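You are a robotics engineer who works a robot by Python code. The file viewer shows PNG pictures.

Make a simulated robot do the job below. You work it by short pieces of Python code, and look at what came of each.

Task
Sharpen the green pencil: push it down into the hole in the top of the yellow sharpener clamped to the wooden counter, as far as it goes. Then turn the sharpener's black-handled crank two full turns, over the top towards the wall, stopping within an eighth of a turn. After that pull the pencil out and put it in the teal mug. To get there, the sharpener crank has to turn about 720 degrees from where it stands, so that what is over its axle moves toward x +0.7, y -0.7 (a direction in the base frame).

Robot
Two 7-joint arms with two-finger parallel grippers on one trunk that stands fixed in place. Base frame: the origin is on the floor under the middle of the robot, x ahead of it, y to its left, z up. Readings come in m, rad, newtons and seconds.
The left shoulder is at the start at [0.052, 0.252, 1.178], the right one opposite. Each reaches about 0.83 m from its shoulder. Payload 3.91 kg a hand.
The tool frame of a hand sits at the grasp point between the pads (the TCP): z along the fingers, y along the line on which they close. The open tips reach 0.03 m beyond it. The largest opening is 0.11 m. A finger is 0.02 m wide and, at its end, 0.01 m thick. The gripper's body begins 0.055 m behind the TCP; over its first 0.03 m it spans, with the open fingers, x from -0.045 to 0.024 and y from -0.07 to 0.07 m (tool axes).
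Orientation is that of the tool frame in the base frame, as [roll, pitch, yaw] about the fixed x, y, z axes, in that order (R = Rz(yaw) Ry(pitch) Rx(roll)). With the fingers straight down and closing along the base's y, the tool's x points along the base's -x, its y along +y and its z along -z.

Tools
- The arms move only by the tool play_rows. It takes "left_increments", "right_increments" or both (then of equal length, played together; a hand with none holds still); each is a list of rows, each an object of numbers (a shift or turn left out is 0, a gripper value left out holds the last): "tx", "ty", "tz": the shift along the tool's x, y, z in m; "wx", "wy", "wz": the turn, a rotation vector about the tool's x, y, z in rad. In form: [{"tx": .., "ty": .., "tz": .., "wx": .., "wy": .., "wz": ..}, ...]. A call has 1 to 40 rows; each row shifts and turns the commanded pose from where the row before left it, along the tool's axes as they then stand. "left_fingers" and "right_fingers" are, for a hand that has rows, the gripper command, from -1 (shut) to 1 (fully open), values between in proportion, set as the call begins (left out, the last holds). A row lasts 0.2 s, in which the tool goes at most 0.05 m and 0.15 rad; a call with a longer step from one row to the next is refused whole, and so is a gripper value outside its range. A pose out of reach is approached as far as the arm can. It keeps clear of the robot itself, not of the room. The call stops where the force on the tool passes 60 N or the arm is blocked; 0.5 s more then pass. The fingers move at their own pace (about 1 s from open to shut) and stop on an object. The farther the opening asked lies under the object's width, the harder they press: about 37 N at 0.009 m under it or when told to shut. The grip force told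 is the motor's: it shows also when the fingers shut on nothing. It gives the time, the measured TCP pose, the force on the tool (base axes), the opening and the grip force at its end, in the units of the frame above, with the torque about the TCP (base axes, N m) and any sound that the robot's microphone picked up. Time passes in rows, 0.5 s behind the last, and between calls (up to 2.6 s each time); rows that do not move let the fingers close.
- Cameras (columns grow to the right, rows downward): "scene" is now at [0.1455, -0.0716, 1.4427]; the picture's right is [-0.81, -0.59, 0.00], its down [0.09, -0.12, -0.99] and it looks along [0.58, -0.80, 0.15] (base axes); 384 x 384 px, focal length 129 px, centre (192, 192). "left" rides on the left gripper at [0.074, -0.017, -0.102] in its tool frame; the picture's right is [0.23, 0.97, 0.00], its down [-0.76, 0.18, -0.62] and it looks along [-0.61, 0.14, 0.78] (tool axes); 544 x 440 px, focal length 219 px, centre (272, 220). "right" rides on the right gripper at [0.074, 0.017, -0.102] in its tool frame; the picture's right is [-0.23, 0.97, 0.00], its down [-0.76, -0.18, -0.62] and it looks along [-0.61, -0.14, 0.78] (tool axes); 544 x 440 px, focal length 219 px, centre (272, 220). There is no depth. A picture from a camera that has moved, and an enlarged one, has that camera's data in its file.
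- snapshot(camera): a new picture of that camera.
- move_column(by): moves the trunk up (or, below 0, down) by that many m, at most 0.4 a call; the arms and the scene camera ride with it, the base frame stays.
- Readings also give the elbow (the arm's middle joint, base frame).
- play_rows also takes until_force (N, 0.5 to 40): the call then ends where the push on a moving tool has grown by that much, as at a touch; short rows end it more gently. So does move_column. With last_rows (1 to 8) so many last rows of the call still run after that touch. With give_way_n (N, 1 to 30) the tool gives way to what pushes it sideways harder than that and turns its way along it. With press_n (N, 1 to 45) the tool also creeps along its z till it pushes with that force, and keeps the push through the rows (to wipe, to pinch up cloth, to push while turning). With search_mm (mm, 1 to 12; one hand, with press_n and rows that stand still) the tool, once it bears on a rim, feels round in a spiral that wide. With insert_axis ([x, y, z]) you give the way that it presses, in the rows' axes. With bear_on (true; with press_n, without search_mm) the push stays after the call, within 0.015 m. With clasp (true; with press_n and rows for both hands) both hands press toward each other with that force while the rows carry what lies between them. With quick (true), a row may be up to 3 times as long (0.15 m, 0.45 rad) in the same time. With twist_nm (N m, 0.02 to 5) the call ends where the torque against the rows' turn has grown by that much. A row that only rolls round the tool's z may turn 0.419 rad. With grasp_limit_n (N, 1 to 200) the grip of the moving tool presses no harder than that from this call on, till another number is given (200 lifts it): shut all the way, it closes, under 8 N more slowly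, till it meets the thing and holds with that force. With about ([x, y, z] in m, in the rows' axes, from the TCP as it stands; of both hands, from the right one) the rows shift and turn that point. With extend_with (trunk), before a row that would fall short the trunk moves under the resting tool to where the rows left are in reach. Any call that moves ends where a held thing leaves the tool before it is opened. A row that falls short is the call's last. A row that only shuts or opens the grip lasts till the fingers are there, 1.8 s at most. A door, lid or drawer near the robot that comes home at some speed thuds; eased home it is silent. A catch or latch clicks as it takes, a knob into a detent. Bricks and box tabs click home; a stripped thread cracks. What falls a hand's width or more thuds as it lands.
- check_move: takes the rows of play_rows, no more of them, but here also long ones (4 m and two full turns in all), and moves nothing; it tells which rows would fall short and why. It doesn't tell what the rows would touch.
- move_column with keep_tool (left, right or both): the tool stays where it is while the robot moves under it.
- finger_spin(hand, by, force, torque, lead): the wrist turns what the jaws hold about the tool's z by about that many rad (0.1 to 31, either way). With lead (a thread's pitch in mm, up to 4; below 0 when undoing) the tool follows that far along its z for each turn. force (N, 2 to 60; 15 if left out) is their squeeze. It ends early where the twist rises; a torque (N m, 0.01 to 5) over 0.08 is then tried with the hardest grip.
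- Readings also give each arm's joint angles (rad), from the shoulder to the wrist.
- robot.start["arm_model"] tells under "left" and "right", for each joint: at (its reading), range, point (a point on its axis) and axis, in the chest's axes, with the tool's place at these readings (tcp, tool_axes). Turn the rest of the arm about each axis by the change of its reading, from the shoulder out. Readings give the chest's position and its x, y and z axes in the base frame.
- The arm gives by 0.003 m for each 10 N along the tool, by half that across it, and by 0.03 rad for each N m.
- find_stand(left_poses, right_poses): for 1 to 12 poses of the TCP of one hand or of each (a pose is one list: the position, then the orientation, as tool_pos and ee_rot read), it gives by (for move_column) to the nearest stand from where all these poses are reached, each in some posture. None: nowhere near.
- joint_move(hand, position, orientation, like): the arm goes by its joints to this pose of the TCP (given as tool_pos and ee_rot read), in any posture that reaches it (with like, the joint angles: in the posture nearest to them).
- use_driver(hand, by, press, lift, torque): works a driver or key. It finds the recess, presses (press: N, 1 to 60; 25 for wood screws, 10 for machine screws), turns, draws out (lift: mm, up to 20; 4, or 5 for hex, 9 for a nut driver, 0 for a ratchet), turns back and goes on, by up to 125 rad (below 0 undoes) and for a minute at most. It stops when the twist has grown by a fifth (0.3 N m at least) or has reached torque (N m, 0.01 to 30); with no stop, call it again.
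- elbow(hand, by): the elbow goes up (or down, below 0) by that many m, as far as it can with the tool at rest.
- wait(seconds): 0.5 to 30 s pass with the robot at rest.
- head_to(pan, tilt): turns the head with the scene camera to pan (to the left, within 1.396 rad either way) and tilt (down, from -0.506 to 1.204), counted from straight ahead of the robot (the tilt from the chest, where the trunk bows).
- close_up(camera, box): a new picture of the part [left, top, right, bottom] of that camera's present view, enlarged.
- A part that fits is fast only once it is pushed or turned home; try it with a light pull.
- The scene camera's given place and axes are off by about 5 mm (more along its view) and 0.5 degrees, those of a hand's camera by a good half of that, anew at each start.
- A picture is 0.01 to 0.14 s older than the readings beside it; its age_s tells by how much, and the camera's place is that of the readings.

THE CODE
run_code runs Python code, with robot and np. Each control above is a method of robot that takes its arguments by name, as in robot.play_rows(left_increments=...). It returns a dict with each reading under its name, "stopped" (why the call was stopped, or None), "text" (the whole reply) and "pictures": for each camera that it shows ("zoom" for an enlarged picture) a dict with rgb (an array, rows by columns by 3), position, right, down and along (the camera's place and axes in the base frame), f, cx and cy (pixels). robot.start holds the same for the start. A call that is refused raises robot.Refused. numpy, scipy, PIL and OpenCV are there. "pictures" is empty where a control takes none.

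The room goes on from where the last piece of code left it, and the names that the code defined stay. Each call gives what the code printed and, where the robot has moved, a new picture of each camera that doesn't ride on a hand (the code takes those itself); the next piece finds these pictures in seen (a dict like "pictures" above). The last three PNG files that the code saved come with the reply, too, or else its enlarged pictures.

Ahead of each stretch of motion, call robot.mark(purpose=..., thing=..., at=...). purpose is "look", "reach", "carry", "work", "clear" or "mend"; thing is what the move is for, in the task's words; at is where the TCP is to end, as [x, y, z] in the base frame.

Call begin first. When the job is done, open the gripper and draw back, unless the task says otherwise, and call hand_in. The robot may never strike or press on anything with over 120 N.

Request:
begin()

```text
The code runs in /workdir/runs/start0.
time_s: 0.0
left_tool_pos: [0.2984, -0.0134, 1.3126]
left_ee_rot: [3.141, -0.001, -3.141]
left_contact_force: [0.1, 0.4, 0.4]
left_wrist_torque: [0.03, 0.0, 0.02]
left_grip_width: 0.1103
left_grasp_force: 0.1
left_joint angles: [2.698, 0.171, -1.349, 1.616, -0.805, 1.817, -1.511]
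left_elbow: [0.293, 0.2821, 1.4073]
right_tool_pos: [0.2819, -0.3278, 1.2662]
right_ee_rot: [-3.141, 0.0, -3.14]
right_contact_force: [-0.3, 0.9, 0.0]
right_wrist_torque: [0.01, 0.01, 0.01]
right_grip_width: 0.1098
right_grasp_force: 0.1
right_joint angles: [0.494, 2.14, 0.592, 2.112, -0.71, 1.768, -2.358]
right_elbow: [0.0556, -0.5193, 1.3718]
trunk travel left (down, up): [-0.438, 0.077]
chest position: [0.0333, 0.0004, 1.1859]
chest axes: [[0.9244, -0.0002, -0.3815], [0.0002, 1.0, 0.0], [0.3815, -0.0001, 0.9244]]
head pan, tilt: [-0.941, -0.155]
at 0 s; pictures: scene
```

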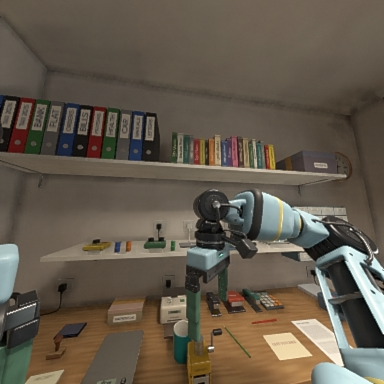

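```python
from PIL import Image
import json
print(robot.start.keys())
print(robot.start['text'])
print(robot.start['arm_model'])
def save(p,name,scale=1):
    im=Image.fromarray(p['rgb'])
    if scale!=1: im=im.resize((im.width*scale,im.height*scale),Image.LANCZOS)
    im.save(name)
P={}
for c in ['scene','left','right']:
    r=robot.snapshot(camera=c)
    p=r['pictures'][c]; P[c]=p
    print(c,{k:v for k,v in p.items() if k!='rgb'})
    save(p,c+'.png',2)
```

```text
dict_keys(['stopped', 'text', 'time_s', 'left_tool_pos', 'left_ee_rot', 'left_contact_force', 'left_wrist_torque', 'left_grip_width', 'left_grasp_force', 'left_joint angles', 'left_elbow', 'right_tool_pos', 'right_ee_rot', 'right_contact_force', 'right_wrist_torque', 'right_grip_width', 'right_grasp_force', 'right_joint angles', 'right_elbow', 'trunk travel left (down, up)', 'chest position', 'chest axes', 'head pan, tilt', 'pictures', 'arm_model'])
time_s: 0.0
left_tool_pos: [0.2984, -0.0134, 1.3126]
left_ee_rot: [3.141, -0.001, -3.141]
left_contact_force: [0.1, 0.4, 0.4]
left_wrist_torque: [0.03, 0.0, 0.02]
left_grip_width: 0.1103
left_grasp_force: 0.1
left_joint angles: [2.698, 0.171, -1.349, 1.616, -0.805, 1.817, -1.511]
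left_elbow: [0.293, 0.2821, 1.4073]
right_tool_pos: [0.2819, -0.3278, 1.2662]
right_ee_rot: [-3.141, 0.0, -3.14]
right_contact_force: [-0.3, 0.9, 0.0]
right_wrist_torque: [0.01, 0.01, 0.01]
right_grip_width: 0.1098
right_grasp_force: 0.1
right_joint angles: [0.494, 2.14, 0.592, 2.112, -0.71, 1.768, -2.358]
right_elbow: [0.0556, -0.5193, 1.3718]
trunk travel left (down, up): [-0.438, 0.077]
chest position: [0.0333, 0.0004, 1.1859]
chest axes: [[0.9244, -0.0002, -0.3815], [0.0002, 1.0, 0.0], [0.3815, -0.0001, 0.9244]]
head pan, tilt: [-0.941, -0.155]
{'left': {'at': [2.69793, 0.17087, -1.34896, 1.61652, -0.8039, 1.81671, -1.51128], 'range': [[-1.15192, 2.96706], [-0.40143, 2.56563], [-2.56563, 2.56563], [0.03491, 2.51327], [-2.86234, 2.86234], [-2.00713, 2.00713], [-3.00197, 3.00197]], 'point': [[0.02, 0.182, 0.0], [0.02, 0.252, 0.0], [0.0622, 0.269, 0.0889], [0.157, 0.2798, 0.3035], [0.1551, 0.1884, 0.3505], [0.1244, -0.0138, 0.393], [0.1454, -0.0139, 0.3422]], 'axis': [[0.0, -1.0, 0.0], [-0.9032, 0.0, 0.4293], [-0.423, -0.1701, -0.89], [0.8971, -0.2167, -0.385], [0.1466, 0.9681, -0.2034], [0.9226, -0.0596, 0.3811], [-0.3818, 0.0006, 0.9243]], 'slides': [False, False, False, False, False, False, False], 'tcp': [0.197, -0.0139, 0.2174], 'tool_axes': [[-0.9243, 0.0001, -0.3818], [0.0003, 1.0, -0.0005], [0.3818, -0.0006, -0.9243]]}, 'right': {'at': [0.49393, 2.13925, 0.59132, 2.11255, -0.71, 1.76889, -2.35794], 'range': [[-1.15192, 2.96706], [-0.40143, 2.56563], [-2.56563, 2.56563], [0.03491, 2.51327], [-2.86234, 2.86234], [-2.00713, 2.00713], [-3.00197, 3.00197]], 'point': [[0.02, -0.182, 0.0], [0.02, -0.252, 0.0], [-0.0055, -0.3361, 0.0473], [-0.0497, -0.5235, 0.182], [0.0074, -0.4725, 0.2506], [0.1258, -0.328, 0.344], [0.1468, -0.328, 0.2932]], 'axis': [[0.0, -1.0, 0.0],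 [-0.8805, 0.0, -0.4741], [-0.2552, -0.8427, 0.474], [-0.8225, 0.447, 0.3517], [0.5671, 0.6917, 0.4472], [-0.6521, 0.7087, -0.2693], [0.3818, 0.0001, -0.9243]], 'slides': [False, False, False, False, False, False, False], 'tcp': [0.1984, -0.328, 0.1684], 'tool_axes': [[-0.9243, 0.0005, -0.3818], [0.0004, 1.0, 0.0003], [0.3818, 0.0001, -0.9243]]}}
scene {'position': array([ 0.1455, -0.0716,  1.4427]), 'right': array([-0.8079, -0.5893,  0.    ]), 'down': array([ 0.0909, -0.1246, -0.988 ]), 'along': array([ 0.5823, -0.7982,  0.1543]), 'f': 128.7, 'cx': 192.0, 'cy': 192.0, 'age_s': 0.024}
left {'position': array([ 0.2254, -0.0322,  1.4144]), 'right': array([-0.2269,  0.9739, -0.0017]), 'down': array([0.7607, 0.1783, 0.6242]), 'along': array([ 0.6082,  0.1403, -0.7813]), 'f': 218.6, 'cx': 272.0, 'cy': 220.0, 'age_s': 0.049}
right {'position': array([ 0.208 , -0.3103,  1.3677]), 'right': array([0.2275, 0.9738, 0.0011]), 'down': array([ 0.7621, -0.1788,  0.6223]), 'along': array([ 0.6062, -0.1407, -0.7828]), 'f': 218.6, 'cx': 272.0, 'cy': 220.0, 'age_s': 0.036}
at 0 s; pictures: scene.png, left.png, right.png
```

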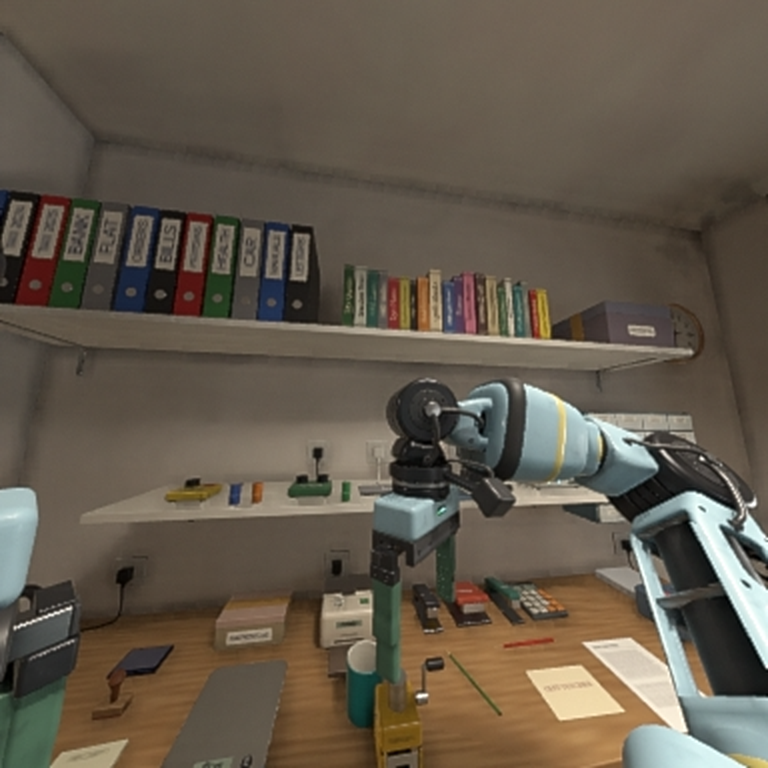

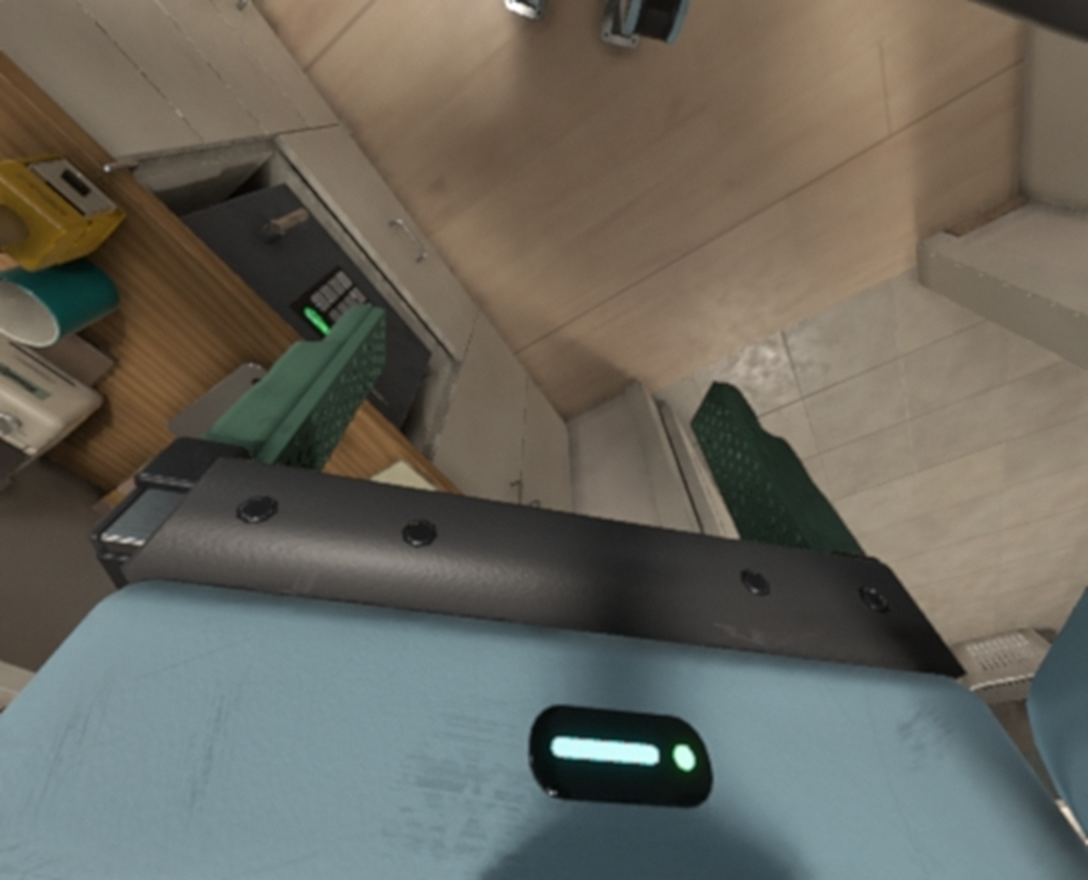

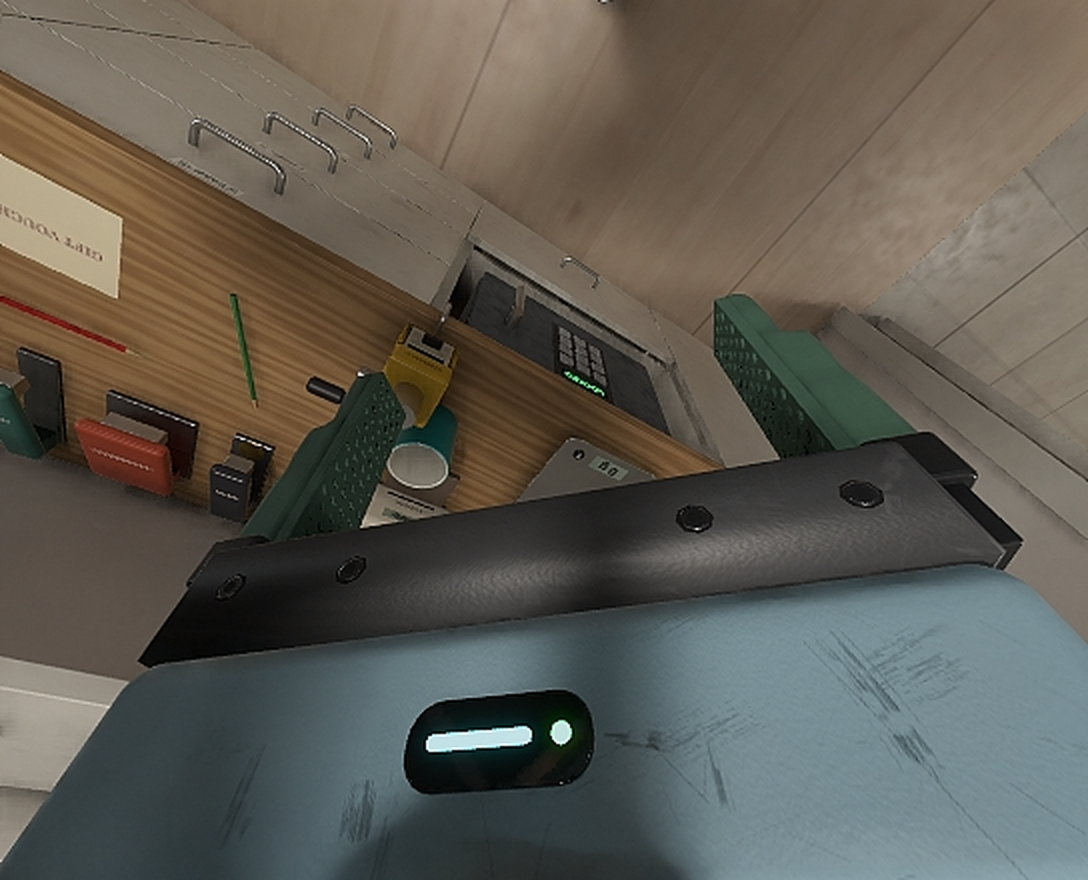

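```python
def zoom(c,box,name=None):
    r=robot.close_up(camera=c,box=box)
    p=r['pictures']['zoom']
    if name: save(p,name)
    print(c,box,p['rgb'].shape,{k:v for k,v in p.items() if k!='rgb'})
    return p
Z0s=zoom('scene',[165,294,255,384],'a.png')
Z0r=zoom('right',[100,120,250,270],'b.png')
Z0l=zoom('left',[0,60,120,180],'c.png')
```

```text
scene [165, 294, 255, 384] (384, 384, 3) {'position': array([ 0.1455, -0.0716,  1.4427]), 'right': array([-0.8079, -0.5893,  0.    ]), 'down': array([ 0.0909, -0.1246, -0.988 ]), 'along': array([ 0.5823, -0.7982,  0.1543]), 'f': 549.1, 'cx': 115.2, 'cy': -435.2, 'age_s': 0.024}
right [100, 120, 250, 270] (440, 544, 3) {'position': array([ 0.208 , -0.3103,  1.3677]), 'right': array([0.2275, 0.9738, 0.0011]), 'down': array([ 0.7621, -0.1788,  0.6223]), 'along': array([ 0.6062, -0.1407, -0.7828]), 'f': 641.4, 'cx': 556.5, 'cy': 293.3, 'age_s': 0.036}
left [0, 60, 120, 180] (440, 544, 3) {'position': array([ 0.2254, -0.0322,  1.4144]), 'right': array([-0.2269,  0.9739, -0.0017]), 'down': array([0.7607, 0.1783, 0.6242]), 'along': array([ 0.6082,  0.1403, -0.7813]), 'f': 801.7, 'cx': 997.3, 'cy': 586.7, 'age_s': 0.049}
at 0 s; pictures: a.png, b.png, c.png
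```

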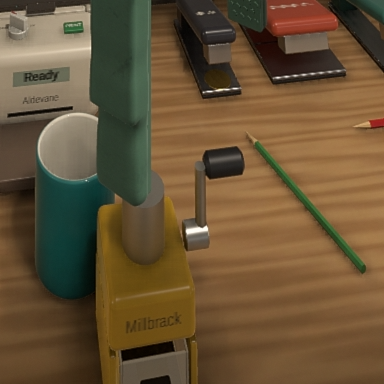

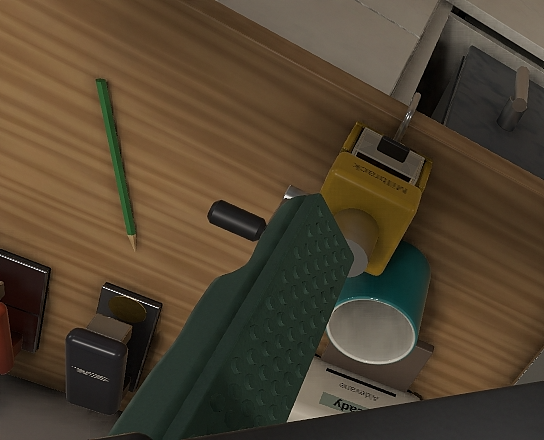

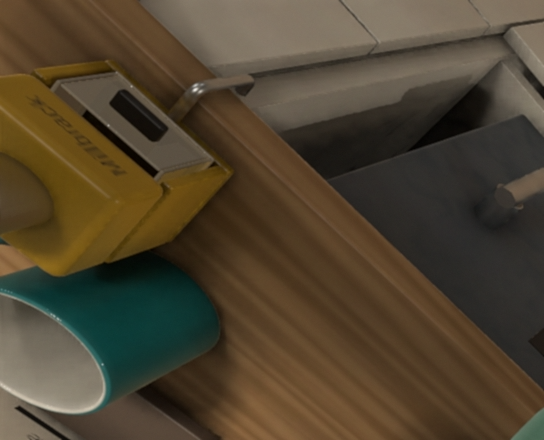

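```python
def ray(p,u,v):
    d=np.array(p['along'])+np.array(p['right'])*(u-p['cx'])/p['f']+np.array(p['down'])*(v-p['cy'])/p['f']
    return np.array(p['position']),d/np.linalg.norm(d)
def tri(*obs):
    A=np.zeros((3,3));b=np.zeros(3);rs=[ray(*o) for o in obs]
    for o,d in rs:
        M=np.eye(3)-np.outer(d,d);A+=M;b+=M@o
    x=np.linalg.solve(A,b)
    return x,[round(float(np.linalg.norm(np.cross(x-o,d))),4) for o,d in rs]
def onz(p,u,v,z):
    o,d=ray(p,u,v);return o+d*(z-o[2])/d[2]
def proj(p,X):
    d=np.array(X)-p['position'];z=d@p['along']
    return np.array([p['cx']+p['f']*(d@p['right'])/z,p['cy']+p['f']*(d@p['down'])/z])
np.set_printoptions(precision=4,suppress=True)
print('tip',tri((Z0s,246,133),(Z0r,135.5,251)))
print('end',tri((Z0s,364,270),(Z0r,101,80)))
print('knob',tri((Z0s,224,162),(Z0r,237,220)))
print('mug',tri((Z0s,75,147),(Z0r,372,331),(Z0l,40,352)))
print('label M',tri((Z0s,127,327),(Z0r,406,191),(Z0l,120,170)))
print('label k',tri((Z0s,180,321),(Z0r,355,167),(Z0l,36,101)))
print('redtip',tri((Z0s,353,127),(P['right'],138/2,355/2)))
```

```text
tip (array([ 0.4573, -0.771 ,  0.8734]), [0.0051, 0.0051])
end (array([ 0.3052, -0.6803,  0.8909]), [0.0055, 0.0055])
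knob (array([ 0.3831, -0.5624,  1.012 ]), [0.0057, 0.0057])
mug (array([ 0.5426, -0.5533,  0.9509]), [0.0072, 0.0061, 0.0022])
label M (array([ 0.4265, -0.478 ,  0.9344]), [0.0068, 0.006, 0.0023])
label k (array([ 0.4002, -0.51  ,  0.9296]), [0.0052, 0.0057, 0.002])
redtip (array([ 0.346 , -0.835 ,  0.8929]), [0.0098, 0.0098])
at 0 s; pictures: none, as the robot has not moved
```

```python
robot.mark(purpose="look",thing="green pencil, yellow sharpener and teal mug",at=list(robot.start['right_tool_pos']))
r=robot.head_to(pan=-1.1,tilt=0.6)
print(r['text'])
S1=robot.snapshot(camera='scene')['pictures']['scene']
print({k:v for k,v in S1.items() if k!='rgb'})
save(S1,'a.png',3)
```

```text
time_s: 1.0
left_tool_pos: [0.2984, -0.0134, 1.3126]
left_ee_rot: [3.141, -0.001, -3.141]
left_contact_force: [0.1, -0.1, 0.3]
left_wrist_torque: [-0.02, -0.02, 0.01]
left_grip_width: 0.1103
left_grasp_force: 0.0
left_joint angles: [2.698, 0.171, -1.349, 1.616, -0.805, 1.817, -1.511]
left_elbow: [0.293, 0.2821, 1.4073]
right_tool_pos: [0.282, -0.3278, 1.2662]
right_ee_rot: [-3.141, 0.0, -3.14]
right_contact_force: [-0.5, 0.6, -0.4]
right_wrist_torque: [0.0, 0.01, 0.0]
right_grip_width: 0.1098
right_grasp_force: 0.2
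right_joint angles: [0.494, 2.14, 0.592, 2.112, -0.71, 1.77, -2.358]
right_elbow: [0.0556, -0.5193, 1.3718]
trunk travel left (down, up): [-0.438, 0.077]
chest position: [0.0333, 0.0004, 1.1859]
chest axes: [[0.9244, 0.0, -0.3815], [0.0, 1.0, 0.0], [0.3815, 0.0, 0.9244]]
head pan, tilt: [-0.941, -0.155]
cut short: leg 1
{'position': array([ 0.1455, -0.0716,  1.4427]), 'right': array([-0.8078, -0.5895,  0.    ]), 'down': array([ 0.0909, -0.1246, -0.988 ]), 'along': array([ 0.5825, -0.7981,  0.1543]), 'f': 128.7, 'cx': 192.0, 'cy': 192.0, 'age_s': 0.027}
at 1 s; pictures: scene, a.png
```

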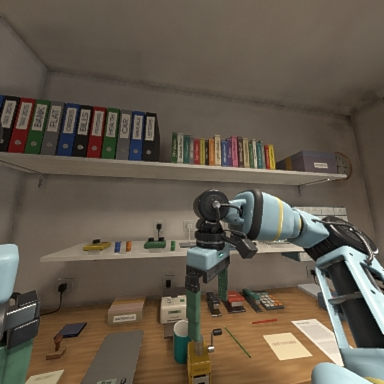

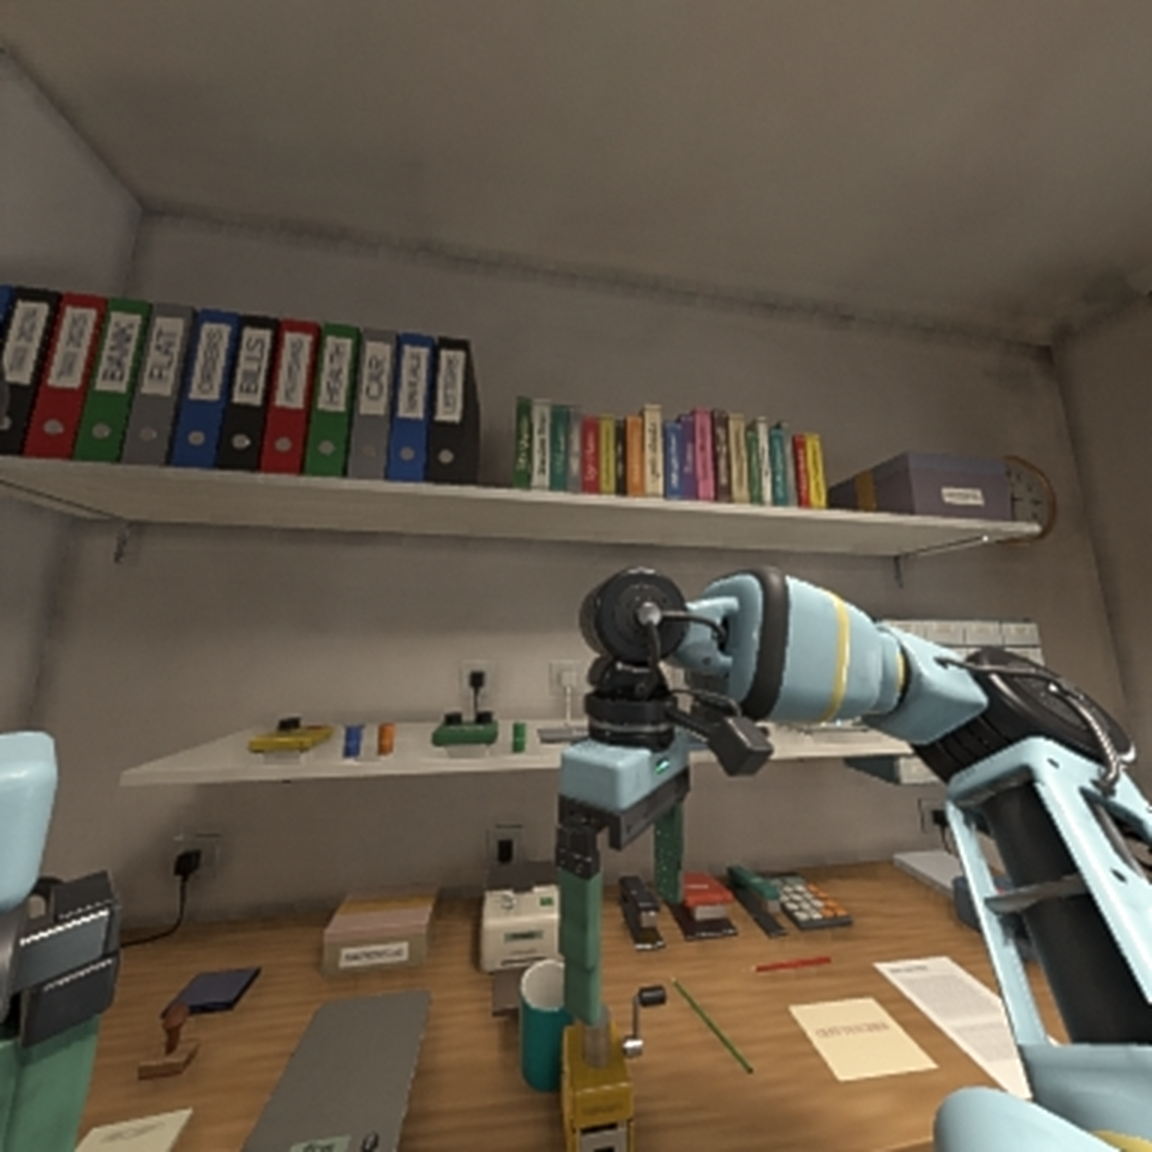

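```python
print(r['stopped'], [k for k in r])
def zoom(c,box,name=None,scale=2):
    r=robot.close_up(camera=c,box=[float(b) for b in box])
    p=r['pictures']['zoom']
    if name: save(p,name,scale)
    return p
Zs_sh=zoom('scene',[166,316,230,380],'a.png',3)
Zs_pe=zoom('scene',[205,310,269,374],'b.png',3)
Zr_pe=zoom('right',[80,138,171,212],'c.png',2)
for p in (Zs_sh,Zs_pe,Zr_pe): print(p['f'],p['cx'],p['cy'],p['rgb'].shape)
```

```text
None ['stopped', 'text', 'time_s', 'left_tool_pos', 'left_ee_rot', 'left_contact_force', 'left_wrist_torque', 'left_grip_width', 'left_grasp_force', 'left_joint angles', 'left_elbow', 'right_tool_pos', 'right_ee_rot', 'right_contact_force', 'right_wrist_torque', 'right_grip_width', 'right_grasp_force', 'right_joint angles', 'right_elbow', 'trunk travel left (down, up)', 'chest position', 'chest axes', 'head pan, tilt', 'cut short', 'pictures']
772.1 156.0 -744.0 (384, 384, 3)
772.1 -78.0 -708.0 (384, 384, 3)
1300.1 1143.1 487.6 (440, 544, 3)
at 1 s; pictures: a.png, b.png, c.png
```

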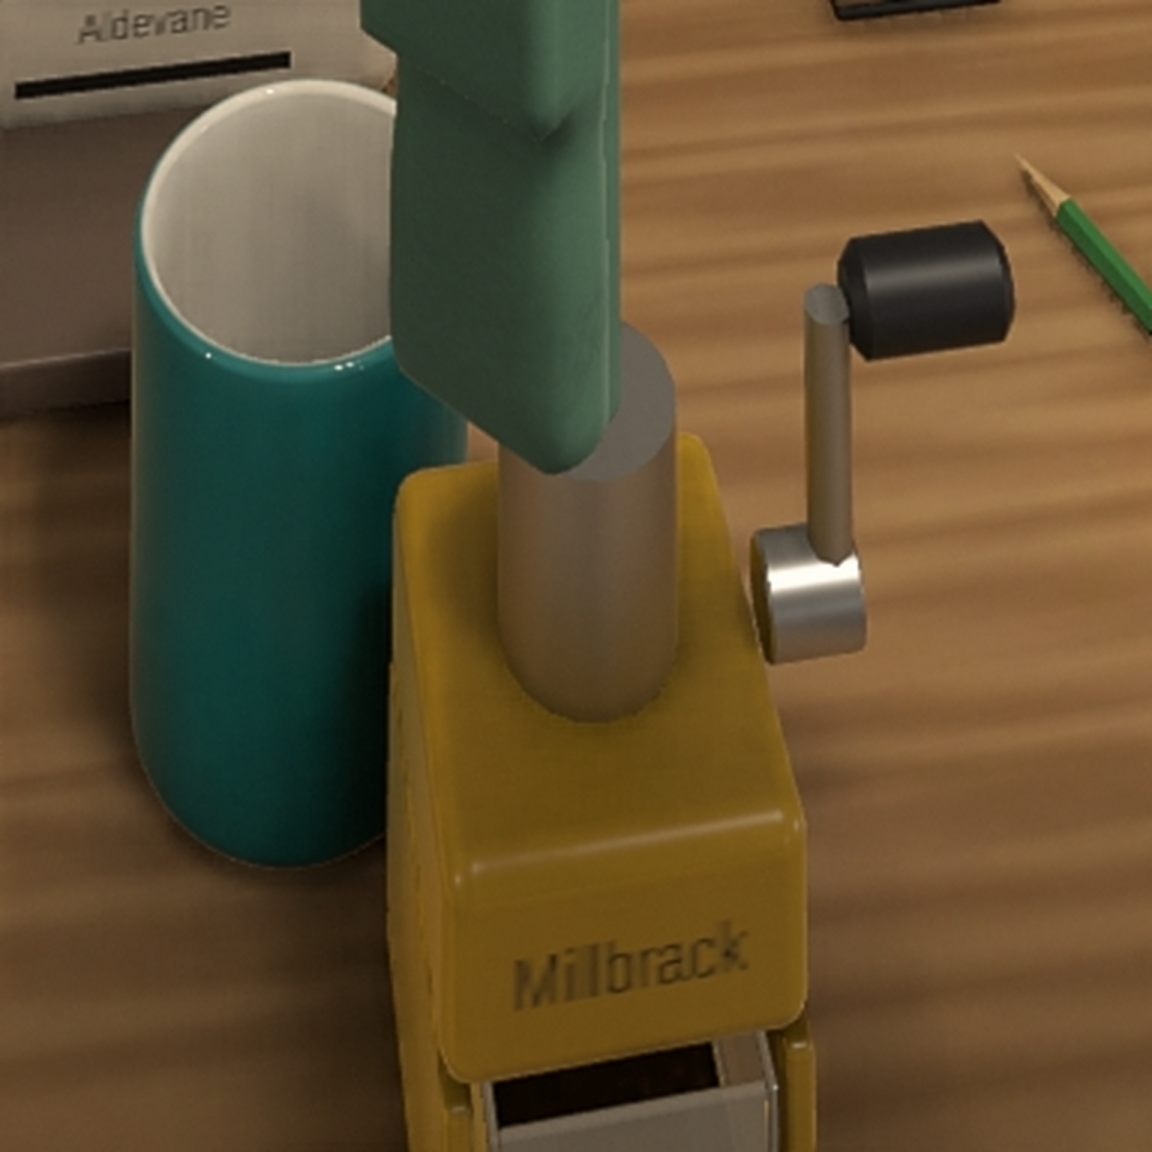

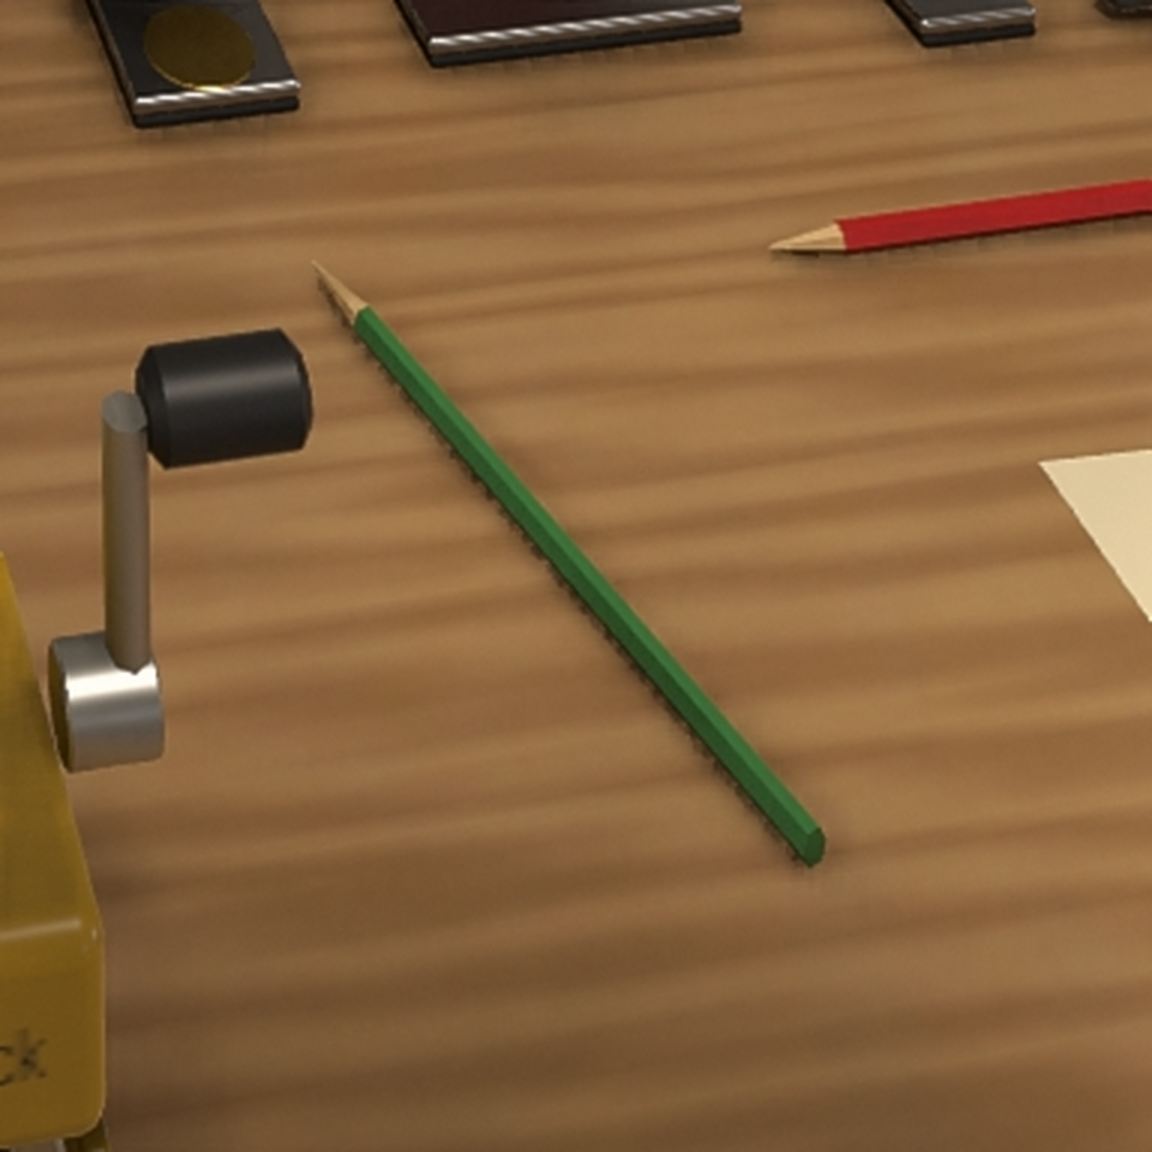

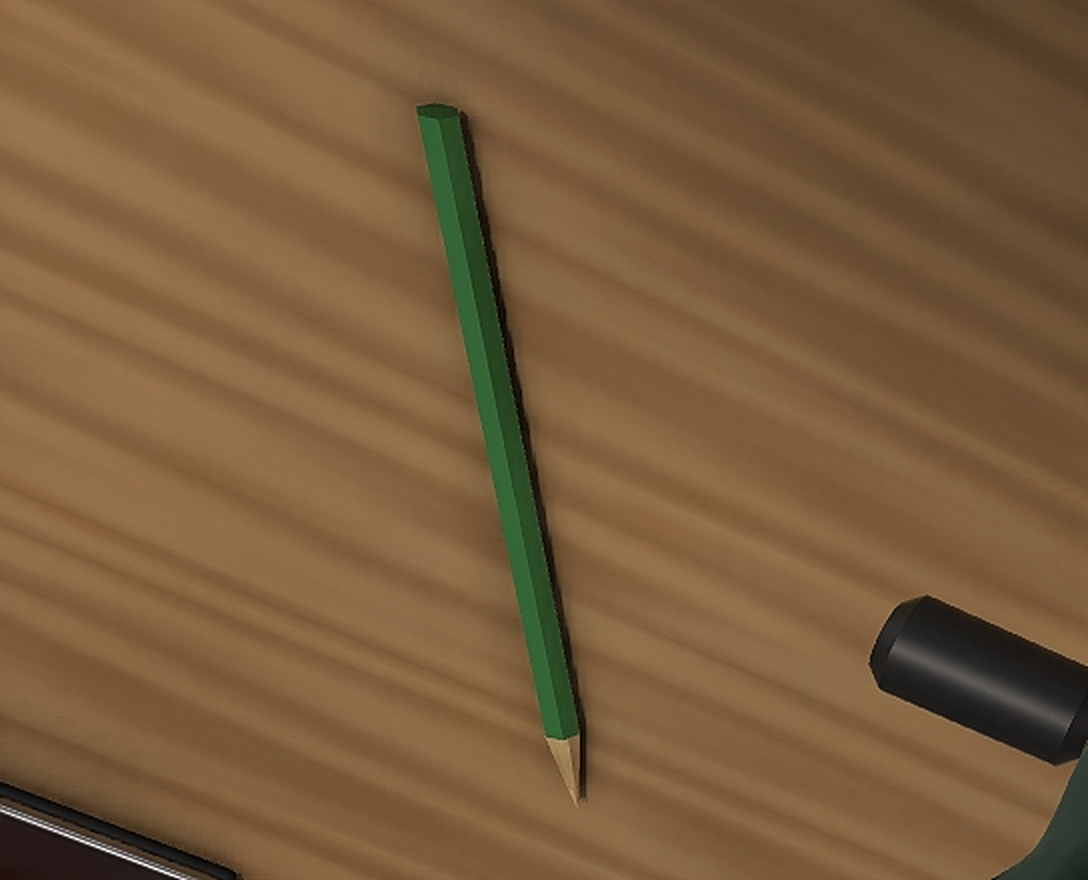

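```python
Zr_sh=zoom('right',[160,150,251,224],'a.png',2)
Zl_sh=zoom('left',[0,70,91,144],'b.png',2)
Zr_w=zoom('right',[0,60,220,420],'c.png',2)
```

```text
at 1 s; pictures: a.png, b.png, c.png
```

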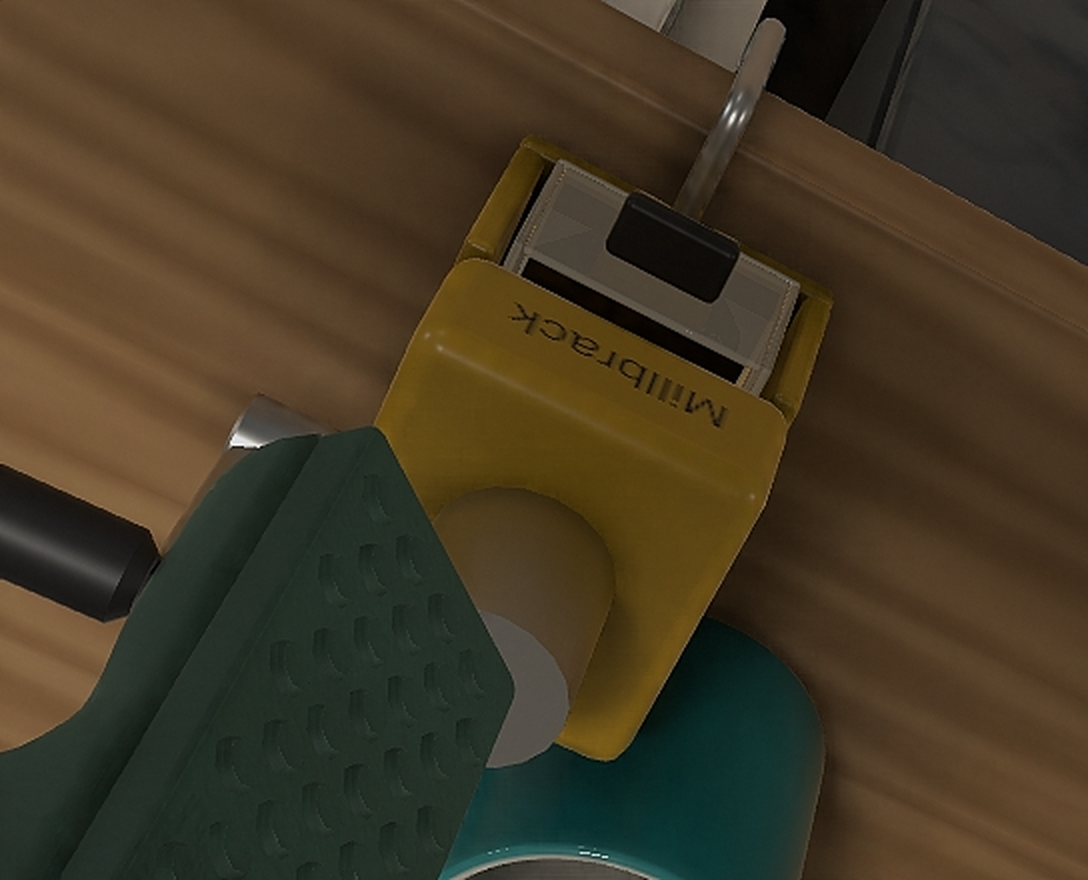

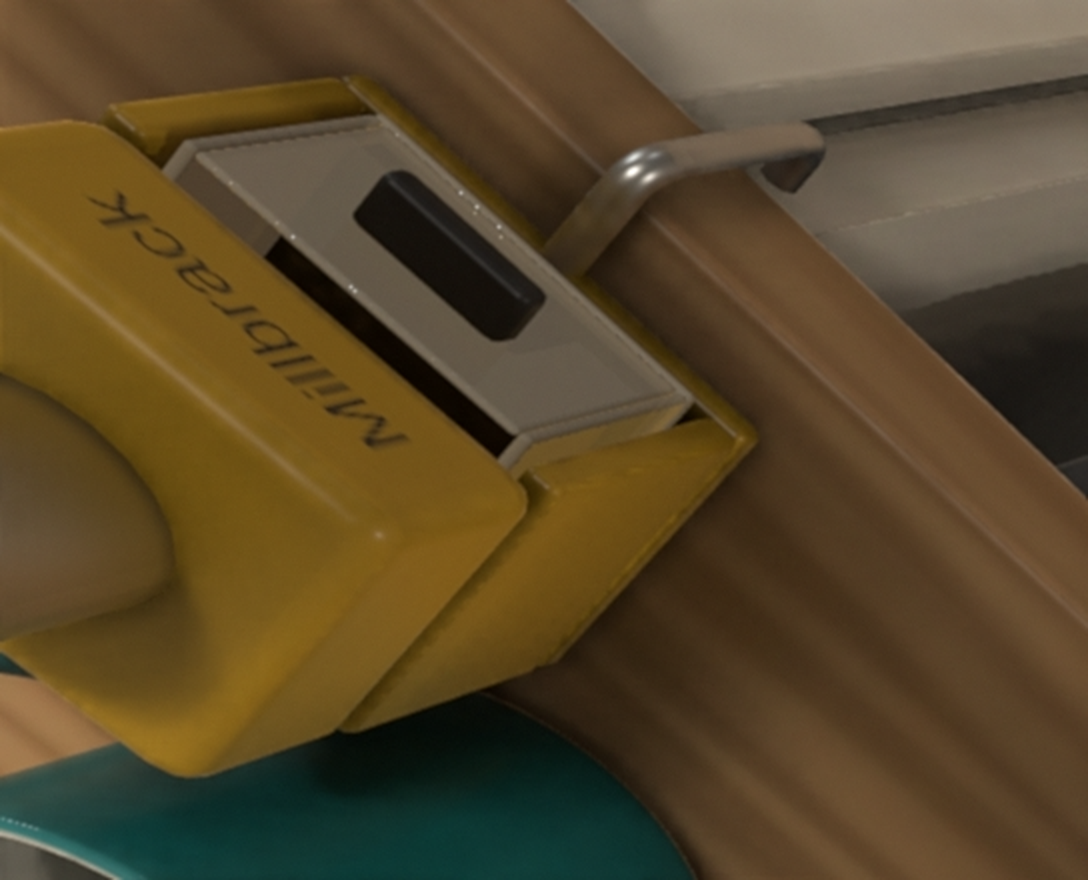

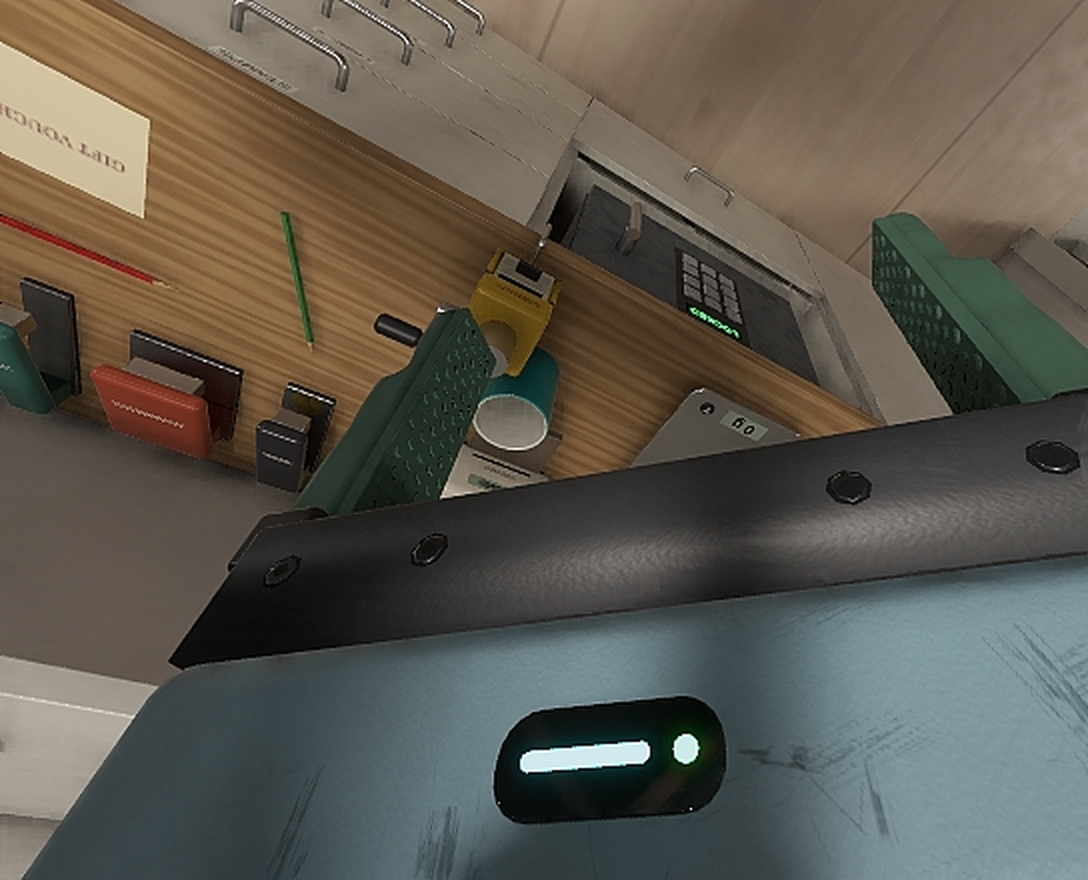

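```python
from scipy.optimize import least_squares
from scipy.spatial.transform import Rotation as Rot, Slerp
OBS=[]
def ob(name,cam,p,u,v,s,sig=1.0): OBS.append((name,cam,p,u/s,v/s,sig))
ob('ptip','scene',Zs_pe,313,261,3);ob('ptip','right',Zr_pe,577,808,2)
ob('pend','scene',Zs_pe,816,846,3);ob('pend','right',Zr_pe,437,110,2)
for n,a,b,c in [('Mbl',(518,1012),(727,407),(410,440)),('Mtl',(515,962),(722,428),(370,450)),('kbr',(748,968),(514,302),(121,191))]:
    ob(n,'scene',Zs_sh,*a,3);ob(n,'right',Zr_sh,*b,2);ob(n,'left',Zl_sh,*c,2)
ob('knobout','scene',Zs_sh,999,279,3,2);ob('knobout','right',Zr_pe,891,636,2,3)
ob('bfl','right',Zr_sh,834,290,2,2);ob('bfl','left',Zl_sh,759,437,2,2)
ob('bfr','right',Zr_sh,527,135,2,2);ob('bfr','left',Zl_sh,360,76,2,2)
ob('rtip','scene',Zs_pe,768,249,3);ob('rtip','right',Zr_w,178,289,2)
ob('v1','scene',Zs_pe,1040,463,3);ob('v1','right',Zr_w,144,218,2,.6)
ob('v2','scene',S1,838,1080,3,.5);ob('v2','right',Zr_w,150,119,2,.6)
CAMS=['scene','left','right'];CE={c:np.zeros(6) for c in CAMS}
def cor(cam,p,e=None):
    e=CE[cam] if e is None else e
    M=np.column_stack([p['right'],p['down'],p['along']])
    M2=M@Rot.from_rotvec(e[3:]).as_matrix()
    return dict(position=p['position']+M@e[:3],right=M2[:,0],down=M2[:,1],along=M2[:,2],f=p['f'],cx=p['cx'],cy=p['cy'])
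ONZ={'ptip':.004,'pend':.004,'rtip':.004,'v1':0,'v2':0,'bfl':0.001,'bfr':0.001}
def ba(verbose=True):
    global LM,ZC
    names=sorted({o[0] for o in OBS if sum(q[0]==o[0] for q in OBS)>1})
    obs=[o for o in OBS if o[0] in names]
    X0=[tri(*[(o[2],o[3],o[4]) for o in obs if o[0]==n])[0] for n in names]
    key=lambda o:(o[1],)+tuple(np.round(o[2]['position'],3))
    views=sorted({key(o) for o in obs}); nv=len(views)
    def res(x):
        E={c:x[6*i:6*i+6] for i,c in enumerate(CAMS)};zc=x[18];V=x[19:19+6*nv].reshape(-1,6);X=x[19+6*nv:].reshape(-1,3);r=[]
        for o in obs:
            n,c,p,u,v,s=o
            r+=list((proj(cor(c,p,E[c]+V[views.index(key(o))]),X[names.index(n)])-[u,v])/s)
        for c in CAMS:
            k=1 if c=='scene' else .6
            r+=list(E[c]/(k*np.array([.004,.004,.006,.007,.007,.007])))
        r+=list((V/np.array([.0003]*3+[.001]*3)).ravel())
        for n,h in ONZ.items():
            if n in names: r.append((X[names.index(n),2]-zc-h)/.0007)
        return np.array(r)
    s=least_squares(res,np.r_[np.zeros(18),.87,np.zeros(6*nv),np.ravel(X0)],x_scale=.01)
    cov=np.linalg.inv(s.jac.T@s.jac);sd=np.sqrt(np.diag(cov))
    for i,c in enumerate(CAMS): CE[c]=s.x[6*i:6*i+6]
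    ZC=s.x[18];LM=dict(zip(names,s.x[19+6*nv:].reshape(-1,3)))
    if verbose:
        print('cost',s.cost,'counter z',ZC,sd[18]);print(CE)
        for i,n in enumerate(names): print(n,LM[n],sd[19+6*nv+3*i:22+6*nv+3*i],[round(float(np.linalg.norm(s.fun[2*j:2*j+2])),1) for j,o in enumerate(obs) if o[0]==n])
ba()
print(np.linalg.norm(LM['ptip']-LM['pend']))
# counter front edge, wall foot
for p,c,pts,s in [(P['right'],'right',[(0,72),(432,304),(720,466)],2),(P['right'],'right',[(0,452),(200,502)],2),(S1,'scene',[(130,940),(890,860)],3)]:
    print([onz(cor(c,p),u/s,v/s,ZC) for u,v in pts])
```

```text
cost 6.839769901559743 counter z 0.8682935328246298 0.00948097941625223
{'scene': array([ 0.0024,  0.0014, -0.0079,  0.001 ,  0.0002, -0.0037]), 'left': array([-0.0002, -0.001 , -0.0016,  0.0032, -0.0007,  0.0002]), 'right': array([ 0.0006,  0.0024,  0.0021, -0.0029,  0.0019,  0.0028])}
Mbl [ 0.4245 -0.477   0.931 ] [0.0044 0.0053 0.0081] [0.2, 0.4, 0.2]
Mtl [ 0.4242 -0.4762  0.9395] [0.0044 0.0052 0.0079] [0.7, 0.2, 0.4]
bfl [ 0.4341 -0.4684  0.8693] [0.0047 0.0055 0.0095] [0.7, 0.6]
bfr [ 0.3866 -0.5169  0.8694] [0.0041 0.0062 0.0095] [0.3, 0.2]
kbr [ 0.3947 -0.5072  0.9306] [0.0041 0.0059 0.0084] [0.6, 0.2, 0.7]
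knobout [ 0.3753 -0.5804  1.0017] [0.0045 0.0081 0.0084] [0.0, 0.0]
pend [ 0.308  -0.6955  0.8722] [0.0033 0.0094 0.0095] [0.7, 0.5]
ptip [ 0.4576 -0.7717  0.8723] [0.0054 0.011  0.0095] [0.5, 0.4]
rtip [ 0.3533 -0.8531  0.8723] [0.0041 0.0126 0.0095] [0.6, 1.1]
v1 [ 0.2821 -0.8309  0.8683] [0.0033 0.012  0.0095] [0.2, 0.2]
v2 [ 0.2129 -0.7565  0.8684] [0.003  0.0106 0.0095] [1.1, 0.7]
0.16790763409422807
[array([ 0.0914, -0.7664,  0.8683]), array([ 0.3717, -0.4804,  0.8683]), array([ 0.713 , -0.1477,  0.8683])]
[array([ 0.4354, -1.1902,  0.8683]), array([ 0.5963, -0.9784,  0.8683])]
[array([ 1.3113, -0.2415,  0.8683]), array([ 0.1291, -1.4459,  0.8683])]
at 1 s; pictures: none, as the robot has not moved
```

```python
N=np.array([1,-1,0])/2**.5; A=np.array([1,1,0])/2**.5; UP=np.array([0,0,1.])
def onplane(p,u,v,n,d0):
    o,d=ray(p,u,v);return o+d*(d0-o@n)/(d@n)
def na(X): return np.array([X@N,X@A,X[2]])
s1=cor('scene',S1)
b=onplane(s1,230/3,727/3,N,1.11);print('shelf back',na(b))
print('shelf front',na(onz(s1,122/3,773/3,b[2])),na(onz(s1,560/3,757/3,b[2])),na(onz(s1,910/3,746/3,b[2])))
for n in LM: print(n,na(LM[n]))
ac=(LM['bfl']+LM['bfr'])@A/2
zs=cor('scene',Zs_sh);zr=cor('right',Zr_sh)
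h,e=tri((zs,588/3,398/3),(zr,478/2,690/2));print('hole',h,na(h),e)
k,e=tri((zs,928/3,290/3),(cor('right',Z0r),237,220));print('knob',k,na(k),e)
print('hub',na(onplane(zs,830/3,592/3,N,h@N)),'armtop',na(onplane(zs,827/3,303/3,N,k@N)))
m,e=tri((zs,303/3,222/3),(cor('right',Z0r),372,331));print('mug',m,na(m),e)

AM=robot.start['arm_model']
def fk(q,rd,side='right',full=False):
    m=AM[side];R=np.eye(3);t=np.zeros(3);pts=[];axs=[]
    for i in range(7):
        p=np.array(m['point'][i]);a=np.array(m['axis'][i]);a=a/np.linalg.norm(a)
        pts.append(R@p+t);axs.append(R@a)
        Ri=Rot.from_rotvec(a*(q[i]-m['at'][i])).as_matrix()
        t=R@(p-Ri@p)+t;R=R@Ri
    C=np.array(rd['chest axes']).T;c=np.array(rd['chest position'])
    pos=C@(R@np.array(m['tcp'])+t)+c;Rt=C@R@np.array(m['tool_axes']).T
    if full: return pos,Rt,np.array(pts)@C.T+c,np.array(axs)@C.T
    return pos,Rt
RD=r
print(fk(RD['right_joint angles'],RD,full=True))
RNG=np.array(AM['right']['range'])
```

```text
shelf back [1.11   0.6436 1.2478]
shelf front [0.8192 0.5931 1.2478] [ 0.8038 -0.0268  1.2478] [ 0.7777 -0.6577  1.2478]
Mbl [ 0.6374 -0.0371  0.931 ]
Mtl [ 0.6366 -0.0368  0.9395]
bfl [ 0.6381 -0.0243  0.8693]
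bfr [ 0.6388 -0.0921  0.8694]
kbr [ 0.6377 -0.0795  0.9306]
knobout [ 0.6757 -0.145   1.0017]
pend [ 0.7096 -0.274   0.8722]
ptip [ 0.8693 -0.2221  0.8723]
rtip [ 0.8531 -0.3534  0.8723]
v1 [ 0.7871 -0.3881  0.8683]
v2 [ 0.6854 -0.3844  0.8684]
hole [ 0.4352 -0.5159  0.9947] [ 0.6725 -0.057   0.9947] [0.0006, 0.0006]
knob [ 0.3854 -0.568   1.0029] [ 0.6742 -0.1291  1.0029] [0.0, 0.0]
hub [ 0.6725 -0.1067  0.9547] armtop [ 0.6742 -0.1076  1.0032]
mug [ 0.5316 -0.5445  0.9621] [ 0.7609 -0.0091  0.9621] [0.0006, 0.0006]
(array([ 0.2809, -0.3277,  1.2662]), array([[-1.0001,  0.0005,  0.0004],
       [ 0.0005,  1.    , -0.0011],
       [-0.0004, -0.0011, -1.0001]]), array([[ 0.0518, -0.1816,  1.1783],
       [ 0.0518, -0.2516,  1.1783],
       [ 0.0463, -0.3357,  1.2318],
       [ 0.0567, -0.5229,  1.3733],
       [ 0.1357, -0.4719,  1.415 ],
       [ 0.2807, -0.3274,  1.4562],
       [ 0.2808, -0.3275,  1.4013]]), array([[ 0.    , -1.    ,  0.    ],
       [-0.9948,  0.    , -0.1024],
       [-0.0552, -0.8423,  0.5362],
       [-0.6267,  0.4473,  0.6381],
       [ 0.6947,  0.6917,  0.1974],
       [-0.7055,  0.7087, -0.0011],
       [ 0.0004, -0.0011, -1.    ]]))
at 1 s; pictures: none, as the robot has not moved
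```

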